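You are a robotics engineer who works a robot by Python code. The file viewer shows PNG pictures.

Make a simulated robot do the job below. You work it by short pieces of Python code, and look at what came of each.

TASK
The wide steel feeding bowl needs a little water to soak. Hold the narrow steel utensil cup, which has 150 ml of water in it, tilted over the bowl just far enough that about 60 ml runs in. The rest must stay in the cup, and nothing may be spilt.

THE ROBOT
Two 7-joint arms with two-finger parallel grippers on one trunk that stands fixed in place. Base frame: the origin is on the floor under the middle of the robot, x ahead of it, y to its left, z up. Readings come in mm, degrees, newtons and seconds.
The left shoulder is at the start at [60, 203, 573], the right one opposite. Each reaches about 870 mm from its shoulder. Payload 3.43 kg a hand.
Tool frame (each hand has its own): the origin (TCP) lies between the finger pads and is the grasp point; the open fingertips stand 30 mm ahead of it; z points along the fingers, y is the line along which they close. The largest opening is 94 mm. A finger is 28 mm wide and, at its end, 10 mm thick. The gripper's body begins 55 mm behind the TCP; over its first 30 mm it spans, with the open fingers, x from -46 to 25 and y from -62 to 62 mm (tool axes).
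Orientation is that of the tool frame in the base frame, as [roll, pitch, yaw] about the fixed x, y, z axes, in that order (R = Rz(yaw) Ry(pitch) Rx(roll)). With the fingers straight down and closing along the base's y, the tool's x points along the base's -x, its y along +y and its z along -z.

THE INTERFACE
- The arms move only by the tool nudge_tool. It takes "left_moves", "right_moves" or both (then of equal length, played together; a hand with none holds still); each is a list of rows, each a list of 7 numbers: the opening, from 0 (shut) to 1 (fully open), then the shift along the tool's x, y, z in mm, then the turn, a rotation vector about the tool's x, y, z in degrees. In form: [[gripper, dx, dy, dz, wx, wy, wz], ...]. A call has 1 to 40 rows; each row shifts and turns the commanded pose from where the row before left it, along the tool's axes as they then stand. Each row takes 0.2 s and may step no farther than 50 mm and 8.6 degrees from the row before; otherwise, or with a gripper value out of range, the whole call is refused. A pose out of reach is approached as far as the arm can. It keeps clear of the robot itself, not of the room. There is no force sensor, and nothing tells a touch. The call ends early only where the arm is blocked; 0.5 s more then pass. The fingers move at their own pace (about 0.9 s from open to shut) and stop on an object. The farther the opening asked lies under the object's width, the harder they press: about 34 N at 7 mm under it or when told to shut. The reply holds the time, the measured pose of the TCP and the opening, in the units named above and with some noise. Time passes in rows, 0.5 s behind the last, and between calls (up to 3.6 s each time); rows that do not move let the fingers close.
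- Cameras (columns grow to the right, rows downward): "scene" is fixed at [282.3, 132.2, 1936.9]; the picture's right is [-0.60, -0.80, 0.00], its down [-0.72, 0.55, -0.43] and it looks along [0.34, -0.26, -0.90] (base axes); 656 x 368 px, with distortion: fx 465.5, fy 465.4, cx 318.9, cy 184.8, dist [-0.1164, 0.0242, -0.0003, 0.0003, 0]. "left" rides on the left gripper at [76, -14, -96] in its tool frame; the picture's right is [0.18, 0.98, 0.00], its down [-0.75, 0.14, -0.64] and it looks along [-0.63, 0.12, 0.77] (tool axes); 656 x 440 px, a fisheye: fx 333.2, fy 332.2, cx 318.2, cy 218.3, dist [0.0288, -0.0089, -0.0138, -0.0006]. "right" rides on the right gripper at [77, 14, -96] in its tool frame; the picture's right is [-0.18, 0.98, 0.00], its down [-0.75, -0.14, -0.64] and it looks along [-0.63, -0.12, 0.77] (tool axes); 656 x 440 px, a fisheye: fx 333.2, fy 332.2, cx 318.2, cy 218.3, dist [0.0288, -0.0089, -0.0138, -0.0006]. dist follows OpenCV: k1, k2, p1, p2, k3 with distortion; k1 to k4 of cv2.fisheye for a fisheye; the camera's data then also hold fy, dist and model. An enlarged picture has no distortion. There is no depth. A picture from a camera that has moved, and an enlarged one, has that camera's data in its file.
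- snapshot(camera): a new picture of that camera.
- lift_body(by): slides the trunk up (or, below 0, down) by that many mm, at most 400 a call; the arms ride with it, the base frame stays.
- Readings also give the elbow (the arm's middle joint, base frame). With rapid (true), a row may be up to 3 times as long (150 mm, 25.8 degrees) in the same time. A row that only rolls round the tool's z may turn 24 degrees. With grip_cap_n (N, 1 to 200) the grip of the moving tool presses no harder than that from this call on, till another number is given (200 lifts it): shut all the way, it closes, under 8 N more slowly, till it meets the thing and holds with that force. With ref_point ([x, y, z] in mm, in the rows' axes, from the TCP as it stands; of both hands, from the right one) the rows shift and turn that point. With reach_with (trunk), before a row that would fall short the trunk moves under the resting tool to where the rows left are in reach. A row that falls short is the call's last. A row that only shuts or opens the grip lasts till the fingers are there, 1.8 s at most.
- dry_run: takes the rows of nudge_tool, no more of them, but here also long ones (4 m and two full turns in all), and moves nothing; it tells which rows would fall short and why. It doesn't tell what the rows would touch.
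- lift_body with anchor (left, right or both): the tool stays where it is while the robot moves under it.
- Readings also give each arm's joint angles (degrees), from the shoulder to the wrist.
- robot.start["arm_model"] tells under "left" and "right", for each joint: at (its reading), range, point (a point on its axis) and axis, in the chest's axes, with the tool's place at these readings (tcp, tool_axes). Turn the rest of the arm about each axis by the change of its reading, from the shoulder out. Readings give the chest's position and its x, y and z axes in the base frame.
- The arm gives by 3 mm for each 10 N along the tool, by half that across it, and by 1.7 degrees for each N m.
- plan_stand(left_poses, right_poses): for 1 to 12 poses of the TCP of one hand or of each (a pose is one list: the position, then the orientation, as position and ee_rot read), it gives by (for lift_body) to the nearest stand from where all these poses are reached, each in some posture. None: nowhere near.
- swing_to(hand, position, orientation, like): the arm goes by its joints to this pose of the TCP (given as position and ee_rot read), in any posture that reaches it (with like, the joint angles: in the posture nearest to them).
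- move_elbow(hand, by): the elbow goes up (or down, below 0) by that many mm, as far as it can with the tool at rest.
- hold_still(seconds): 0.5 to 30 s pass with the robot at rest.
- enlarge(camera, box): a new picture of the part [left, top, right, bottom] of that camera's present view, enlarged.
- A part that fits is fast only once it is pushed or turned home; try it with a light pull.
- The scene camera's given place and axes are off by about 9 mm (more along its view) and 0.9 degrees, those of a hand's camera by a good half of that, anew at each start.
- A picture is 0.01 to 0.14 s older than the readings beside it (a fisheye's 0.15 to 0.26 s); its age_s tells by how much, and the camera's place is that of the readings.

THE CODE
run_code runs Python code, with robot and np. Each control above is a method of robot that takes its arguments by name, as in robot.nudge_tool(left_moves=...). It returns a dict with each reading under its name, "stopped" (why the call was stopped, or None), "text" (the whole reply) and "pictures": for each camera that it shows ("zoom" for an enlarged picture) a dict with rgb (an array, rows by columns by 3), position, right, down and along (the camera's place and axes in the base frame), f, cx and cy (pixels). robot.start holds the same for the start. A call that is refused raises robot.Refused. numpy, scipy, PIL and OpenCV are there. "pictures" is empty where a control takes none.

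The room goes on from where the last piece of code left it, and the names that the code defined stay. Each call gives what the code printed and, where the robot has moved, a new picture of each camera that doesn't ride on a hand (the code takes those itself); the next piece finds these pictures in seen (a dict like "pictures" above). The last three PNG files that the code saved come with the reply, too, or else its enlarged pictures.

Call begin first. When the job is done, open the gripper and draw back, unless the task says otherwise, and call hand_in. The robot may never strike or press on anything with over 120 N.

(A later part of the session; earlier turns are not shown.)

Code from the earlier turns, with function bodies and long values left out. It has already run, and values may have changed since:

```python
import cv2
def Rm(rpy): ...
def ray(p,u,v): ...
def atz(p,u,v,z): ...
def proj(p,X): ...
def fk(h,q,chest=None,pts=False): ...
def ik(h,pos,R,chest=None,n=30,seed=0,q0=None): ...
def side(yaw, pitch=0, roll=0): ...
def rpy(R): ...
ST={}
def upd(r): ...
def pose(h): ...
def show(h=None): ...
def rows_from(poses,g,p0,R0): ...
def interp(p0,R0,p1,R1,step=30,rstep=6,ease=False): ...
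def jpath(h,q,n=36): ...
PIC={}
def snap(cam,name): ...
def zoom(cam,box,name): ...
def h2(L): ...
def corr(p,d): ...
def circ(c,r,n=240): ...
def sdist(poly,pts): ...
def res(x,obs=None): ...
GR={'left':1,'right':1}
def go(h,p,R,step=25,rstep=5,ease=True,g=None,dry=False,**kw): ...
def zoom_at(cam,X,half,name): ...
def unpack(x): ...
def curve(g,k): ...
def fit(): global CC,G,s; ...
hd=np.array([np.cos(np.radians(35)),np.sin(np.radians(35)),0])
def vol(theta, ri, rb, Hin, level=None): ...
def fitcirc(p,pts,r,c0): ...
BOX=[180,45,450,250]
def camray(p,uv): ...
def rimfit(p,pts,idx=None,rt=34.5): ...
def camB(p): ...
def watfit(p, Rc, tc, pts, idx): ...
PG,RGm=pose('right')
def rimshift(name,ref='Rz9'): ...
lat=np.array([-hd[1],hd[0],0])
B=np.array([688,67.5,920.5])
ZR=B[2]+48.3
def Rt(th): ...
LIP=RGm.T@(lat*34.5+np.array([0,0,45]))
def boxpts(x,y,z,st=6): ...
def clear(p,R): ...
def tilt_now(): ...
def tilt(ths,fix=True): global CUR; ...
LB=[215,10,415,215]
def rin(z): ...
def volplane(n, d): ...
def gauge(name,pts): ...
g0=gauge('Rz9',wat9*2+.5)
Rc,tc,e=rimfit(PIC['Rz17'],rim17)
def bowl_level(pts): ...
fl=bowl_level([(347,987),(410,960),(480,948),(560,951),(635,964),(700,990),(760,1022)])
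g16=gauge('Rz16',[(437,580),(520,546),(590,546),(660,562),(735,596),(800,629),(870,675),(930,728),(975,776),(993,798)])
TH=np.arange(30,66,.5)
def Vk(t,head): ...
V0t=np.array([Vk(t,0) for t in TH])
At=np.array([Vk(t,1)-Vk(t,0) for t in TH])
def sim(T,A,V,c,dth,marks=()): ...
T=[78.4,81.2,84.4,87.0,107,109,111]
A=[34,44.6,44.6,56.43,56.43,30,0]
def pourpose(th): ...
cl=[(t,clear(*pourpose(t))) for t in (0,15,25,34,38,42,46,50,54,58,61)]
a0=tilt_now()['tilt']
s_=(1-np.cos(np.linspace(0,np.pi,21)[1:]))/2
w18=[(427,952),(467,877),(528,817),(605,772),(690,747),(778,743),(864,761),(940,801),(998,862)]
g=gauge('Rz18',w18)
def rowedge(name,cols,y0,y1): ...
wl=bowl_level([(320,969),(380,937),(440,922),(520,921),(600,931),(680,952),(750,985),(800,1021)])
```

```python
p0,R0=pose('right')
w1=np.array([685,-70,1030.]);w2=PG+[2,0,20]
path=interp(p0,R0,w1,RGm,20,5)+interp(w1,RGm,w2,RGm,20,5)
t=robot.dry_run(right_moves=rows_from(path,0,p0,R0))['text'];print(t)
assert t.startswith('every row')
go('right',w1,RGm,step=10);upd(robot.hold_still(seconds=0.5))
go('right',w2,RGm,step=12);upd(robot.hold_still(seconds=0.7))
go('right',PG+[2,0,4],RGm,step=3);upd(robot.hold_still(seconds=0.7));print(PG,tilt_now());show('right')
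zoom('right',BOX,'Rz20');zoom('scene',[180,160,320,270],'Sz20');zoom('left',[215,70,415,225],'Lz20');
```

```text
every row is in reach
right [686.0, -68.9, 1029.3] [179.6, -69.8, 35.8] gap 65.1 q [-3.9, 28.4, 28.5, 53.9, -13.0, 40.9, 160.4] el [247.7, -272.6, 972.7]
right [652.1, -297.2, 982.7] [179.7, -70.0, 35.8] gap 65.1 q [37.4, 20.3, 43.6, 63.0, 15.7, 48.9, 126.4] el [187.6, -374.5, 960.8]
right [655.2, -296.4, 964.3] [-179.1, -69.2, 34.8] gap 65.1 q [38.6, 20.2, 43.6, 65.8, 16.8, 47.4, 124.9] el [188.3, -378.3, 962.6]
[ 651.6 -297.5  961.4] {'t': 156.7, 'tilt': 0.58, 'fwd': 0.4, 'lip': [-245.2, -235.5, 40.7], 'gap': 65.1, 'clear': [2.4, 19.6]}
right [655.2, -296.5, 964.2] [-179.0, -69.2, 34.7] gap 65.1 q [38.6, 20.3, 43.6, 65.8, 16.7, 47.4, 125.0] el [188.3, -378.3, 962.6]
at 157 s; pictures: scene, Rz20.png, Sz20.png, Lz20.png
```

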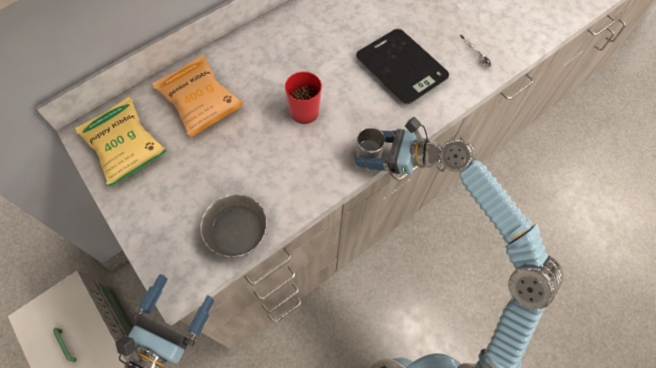

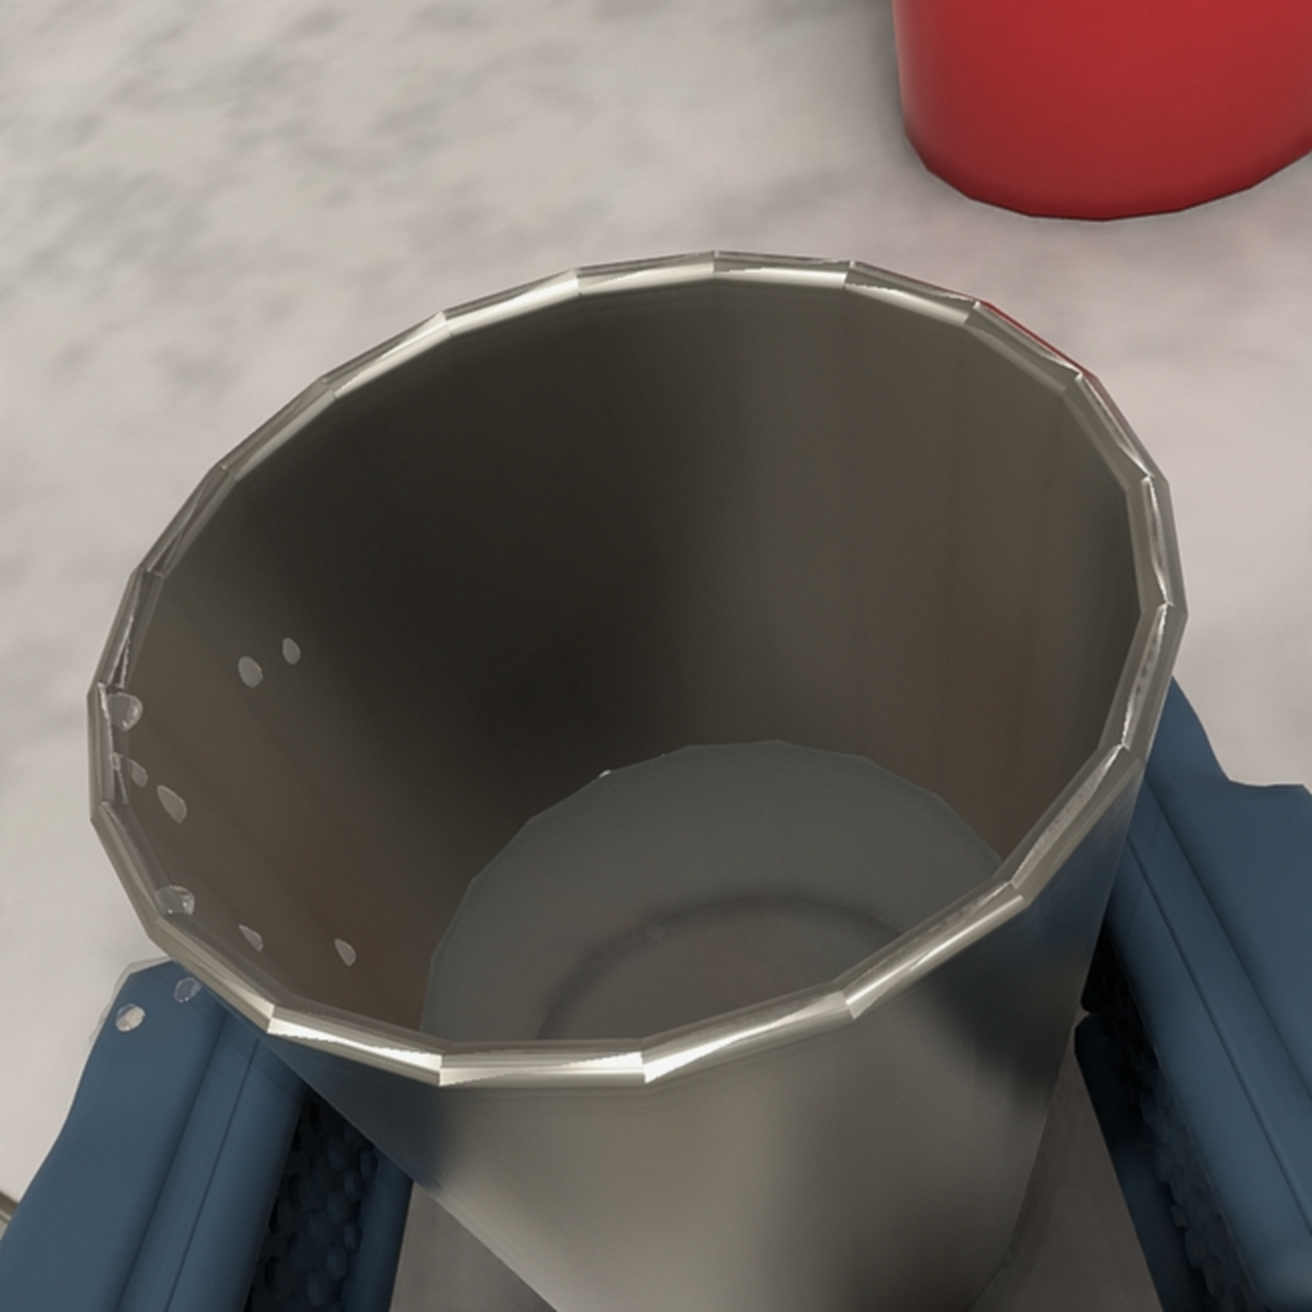

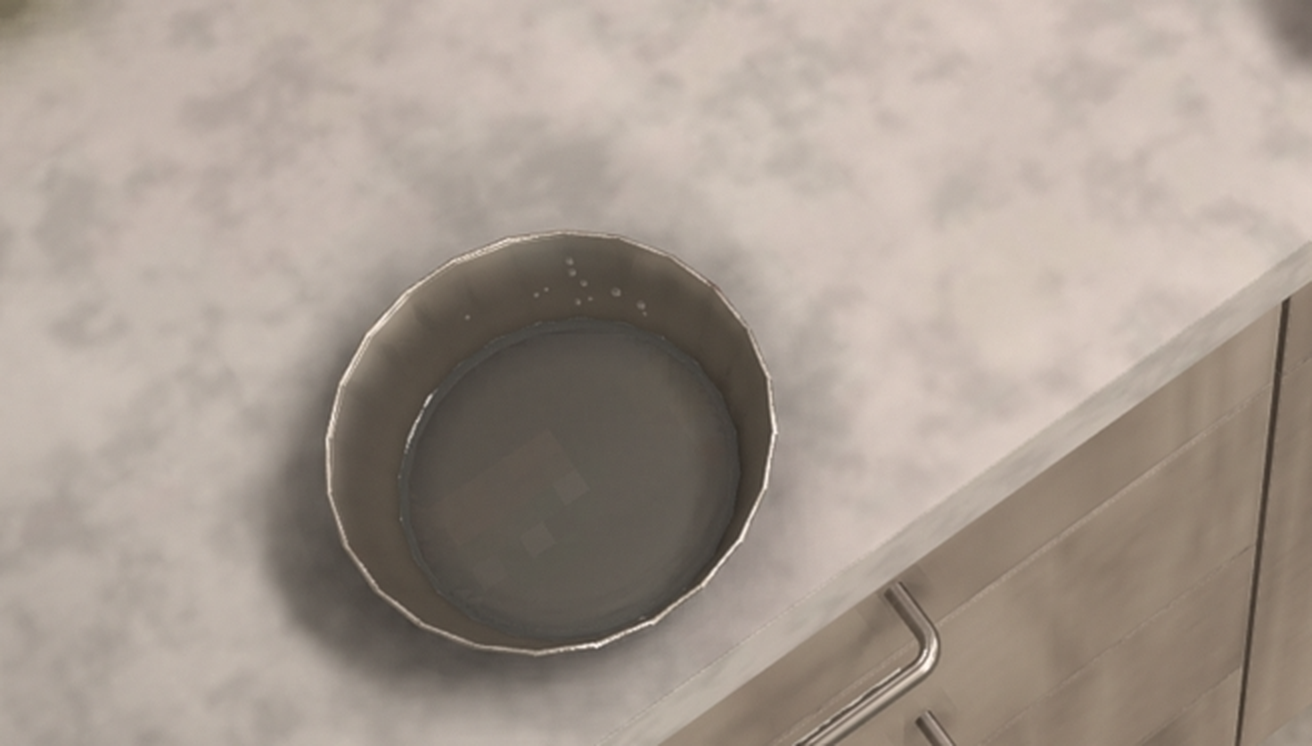

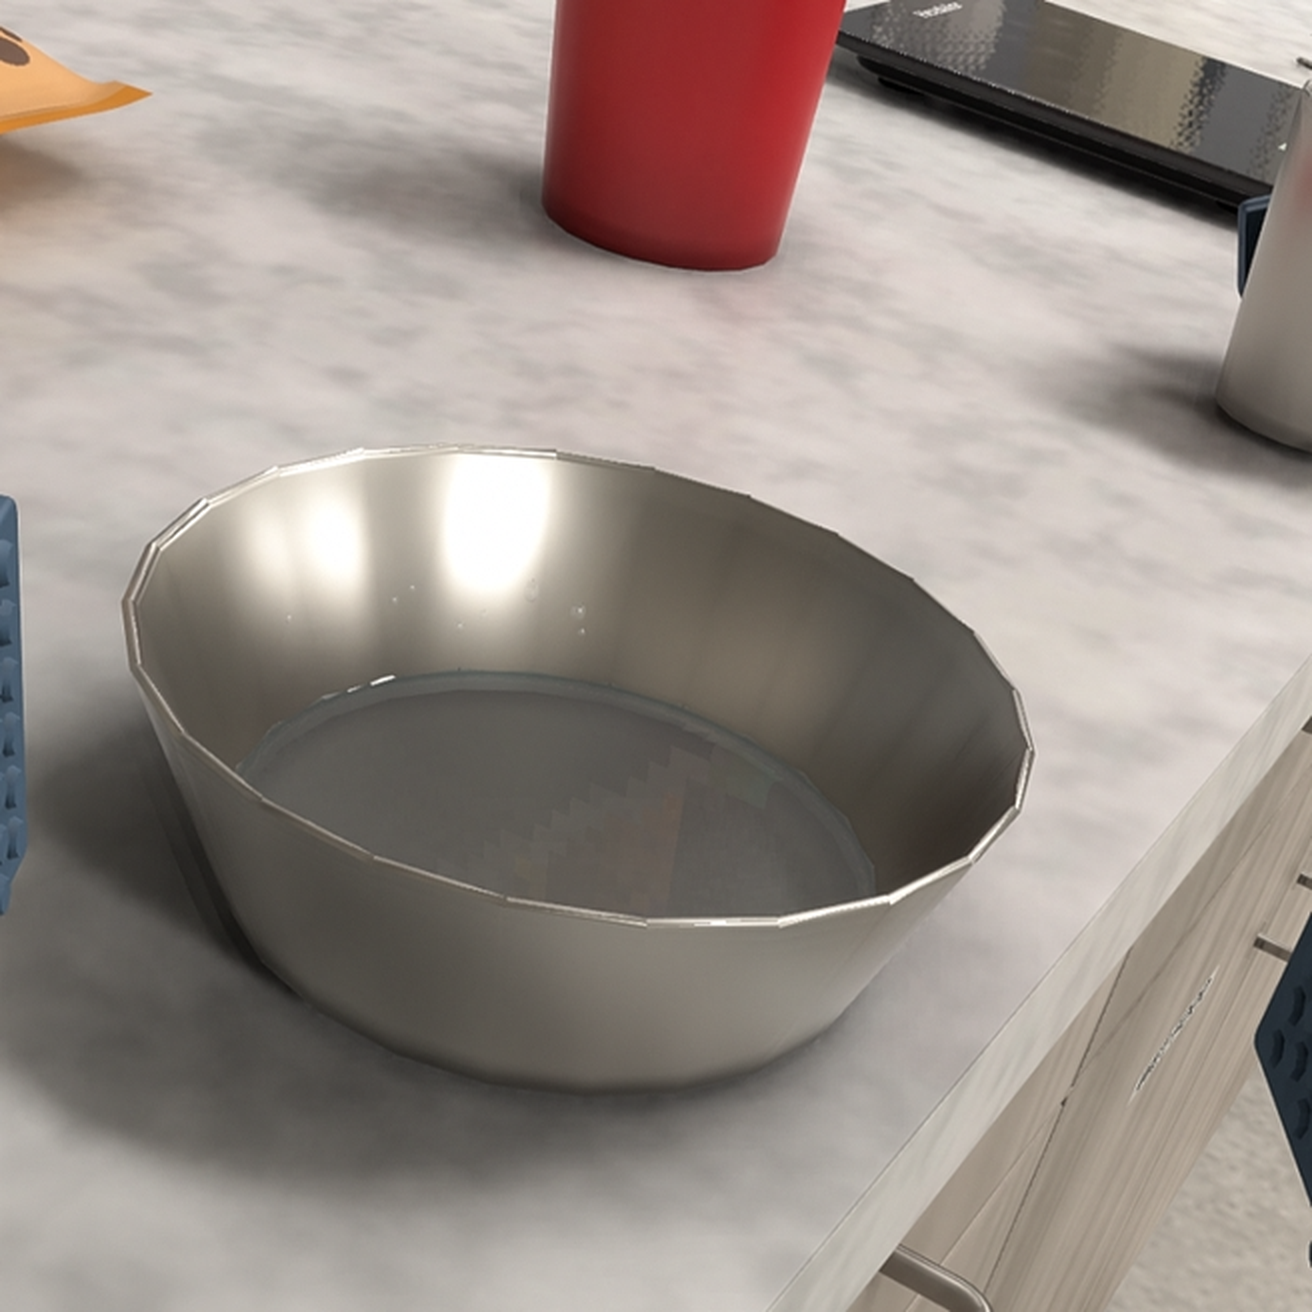

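```python
p,R=pose('right')
go('right',[p[0],p[1],960.6],RGm,step=1);upd(robot.hold_still(seconds=0.7));show('right')
if ST['right_position'][2]>962:
    p,R=pose('right');go('right',[p[0],p[1],961.0],R,step=1);upd(robot.hold_still(seconds=0.5));show('right')
r=upd(robot.nudge_tool(right_moves=[[g,0,0,0,0,0,0] for g in (0.76,0.82,0.9,1,1)]));GR['right']=1;show('right')
assert ST['right_finger_gap']>90
p,R=pose('right')
go('right',p-hd*85+[0,0,8],R,step=12)
go('right',p-hd*170+[0,0,90],R,step=20)
p,R=pose('left');go('left',[500,290,1090],side(-45,10))
upd(robot.hold_still(seconds=2))
snap('right','R21');zoom('scene',[190,100,410,270],'Sz21');zoom('scene',[330,115,410,175],'Sc21');
```

```text
right [653.4, -296.7, 963.1] [179.1, -69.9, 35.7] gap 65.1 q [40.0, 19.5, 44.3, 68.0, 18.3, 45.2, 123.2] el [182.6, -376.1, 962.8]
right [653.4, -296.7, 963.1] [178.9, -70.0, 35.8] gap 65.1 q [40.0, 19.5, 44.3, 68.0, 18.2, 45.2, 123.2] el [182.6, -376.1, 962.8]
right [653.3, -296.8, 963.0] [179.1, -70.0, 35.6] gap 65.1 q [40.0, 19.5, 44.3, 68.0, 18.4, 45.1, 123.1] el [184.2, -377.8, 963.5]
right [653.3, -296.7, 963.0] [179.1, -70.0, 35.6] gap 65.1 q [40.0, 19.5, 44.3, 68.0, 18.4, 45.1, 123.1] el [184.2, -377.8, 963.5]
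right [653.1, -297.1, 958.4] [178.7, -70.0, 36.0] gap 94.0 q [40.4, 19.4, 44.5, 68.8, 18.7, 44.6, 122.5] el [180.7, -375.3, 965.9]
right [585.0, -346.5, 966.4] [178.7, -70.0, 36.0] gap 94.0 q [58.0, 8.4, 47.0, 76.7, 36.4, 52.9, 109.4] el [122.8, -363.8, 990.2]
right [514.0, -395.4, 1050.4] [178.6, -70.0, 36.0] gap 94.0 q [63.7, 3.0, 42.1, 63.0, 41.0, 72.4, 114.3] el [101.8, -343.1, 1000.9]
left [500.1, 289.4, 1090.3] [-177.7, -80.1, -47.4] gap 94.1 q [-26.7, -3.8, -35.8, 73.1, 48.5, 65.6, 111.5] el [78.9, 338.7, 1008.6]
at 171 s; pictures: scene, R21.png, Sz21.png, Sc21.png
```

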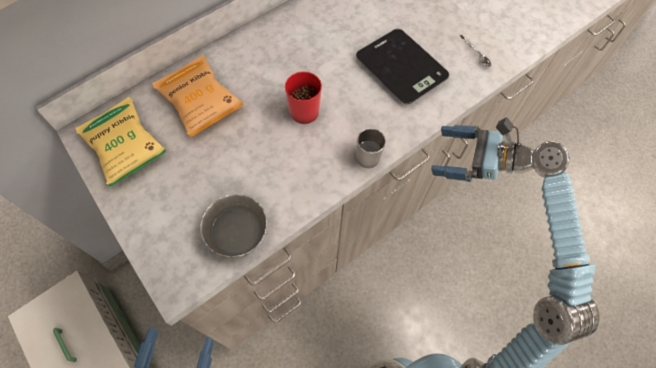

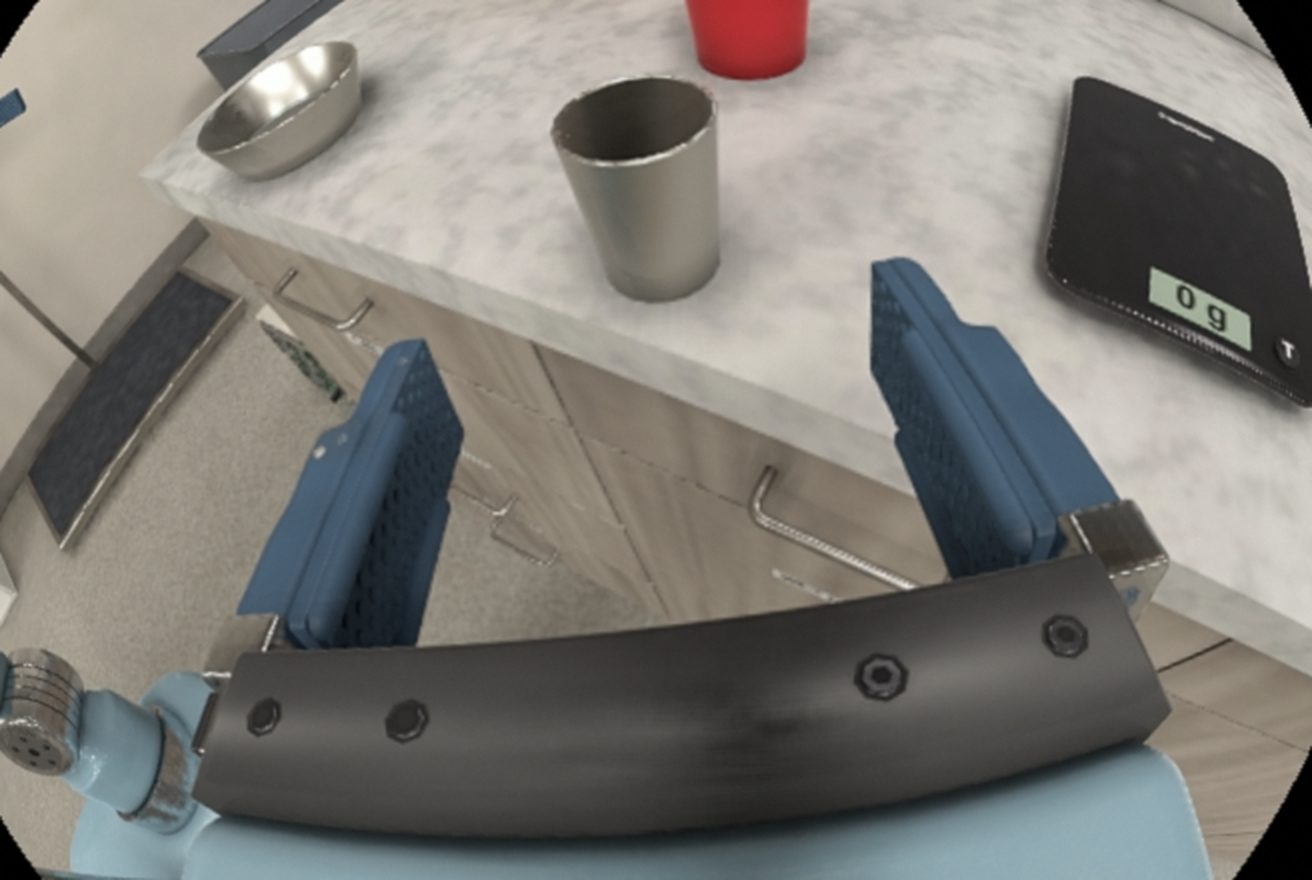

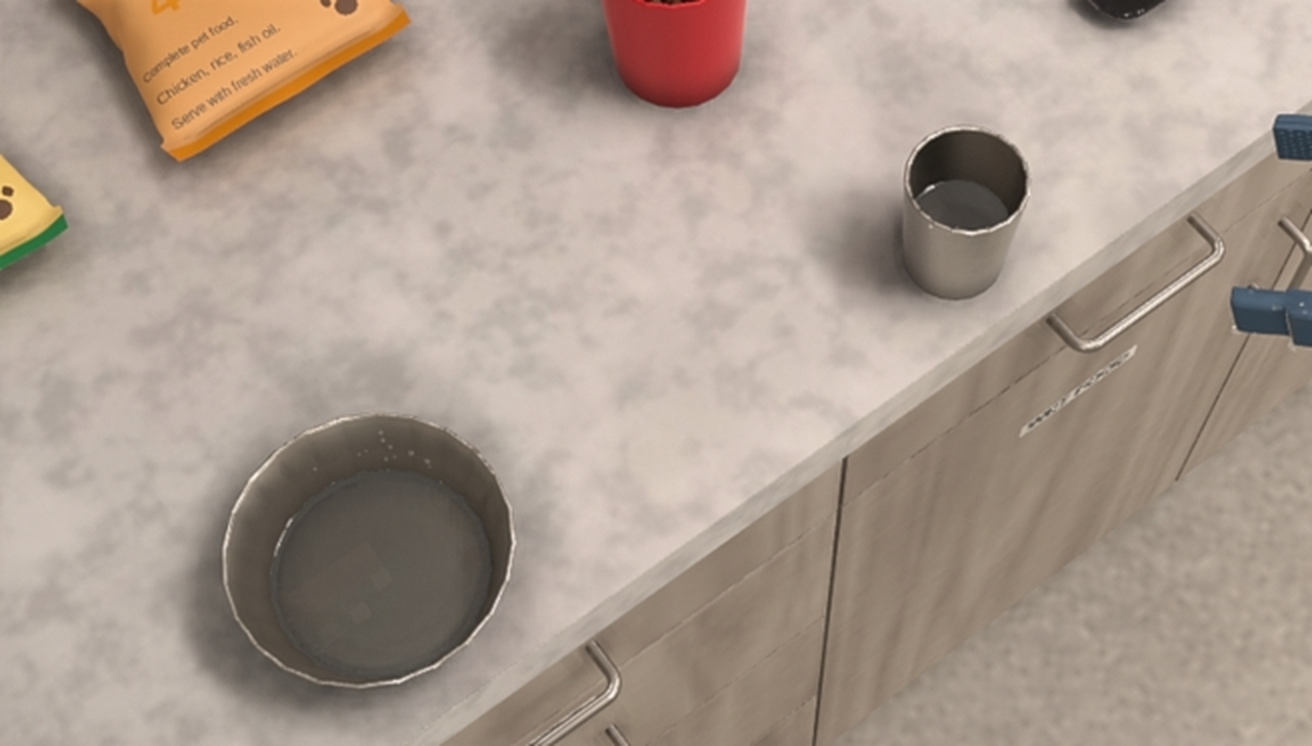

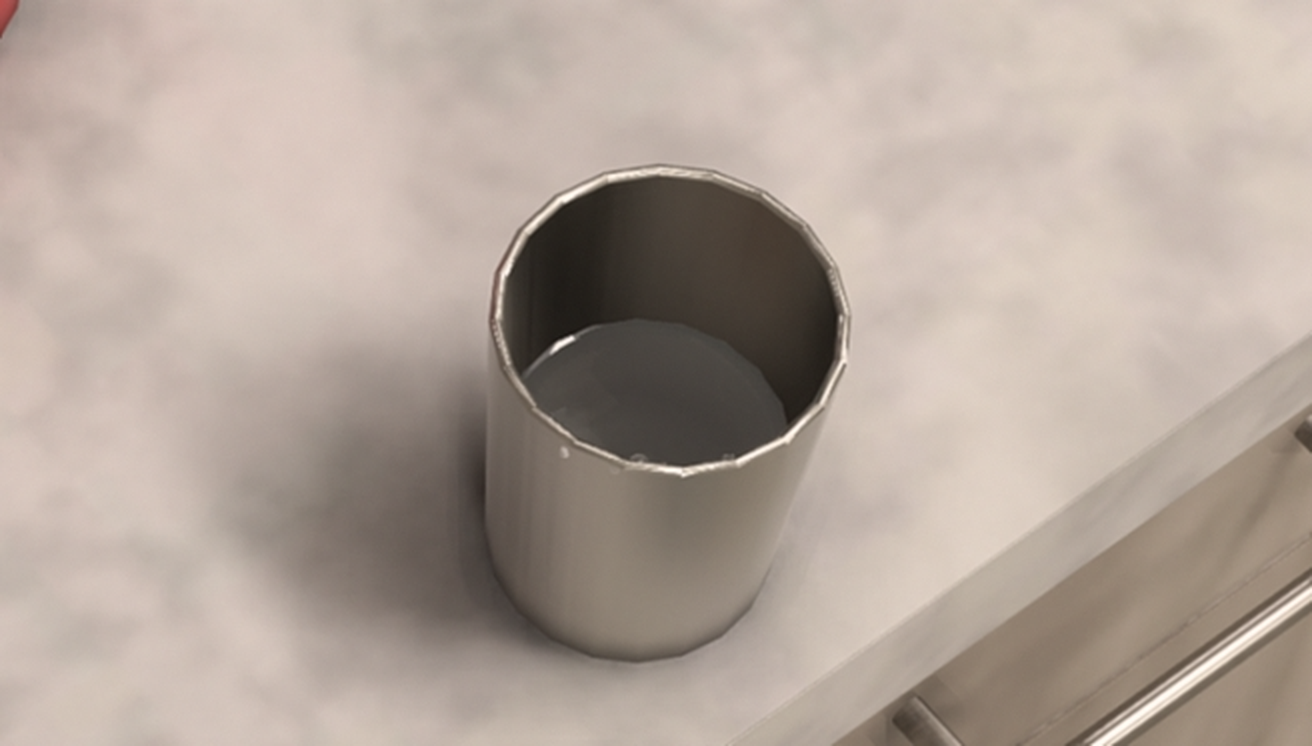

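Request:
hand_in()

```text
Handed in.
```

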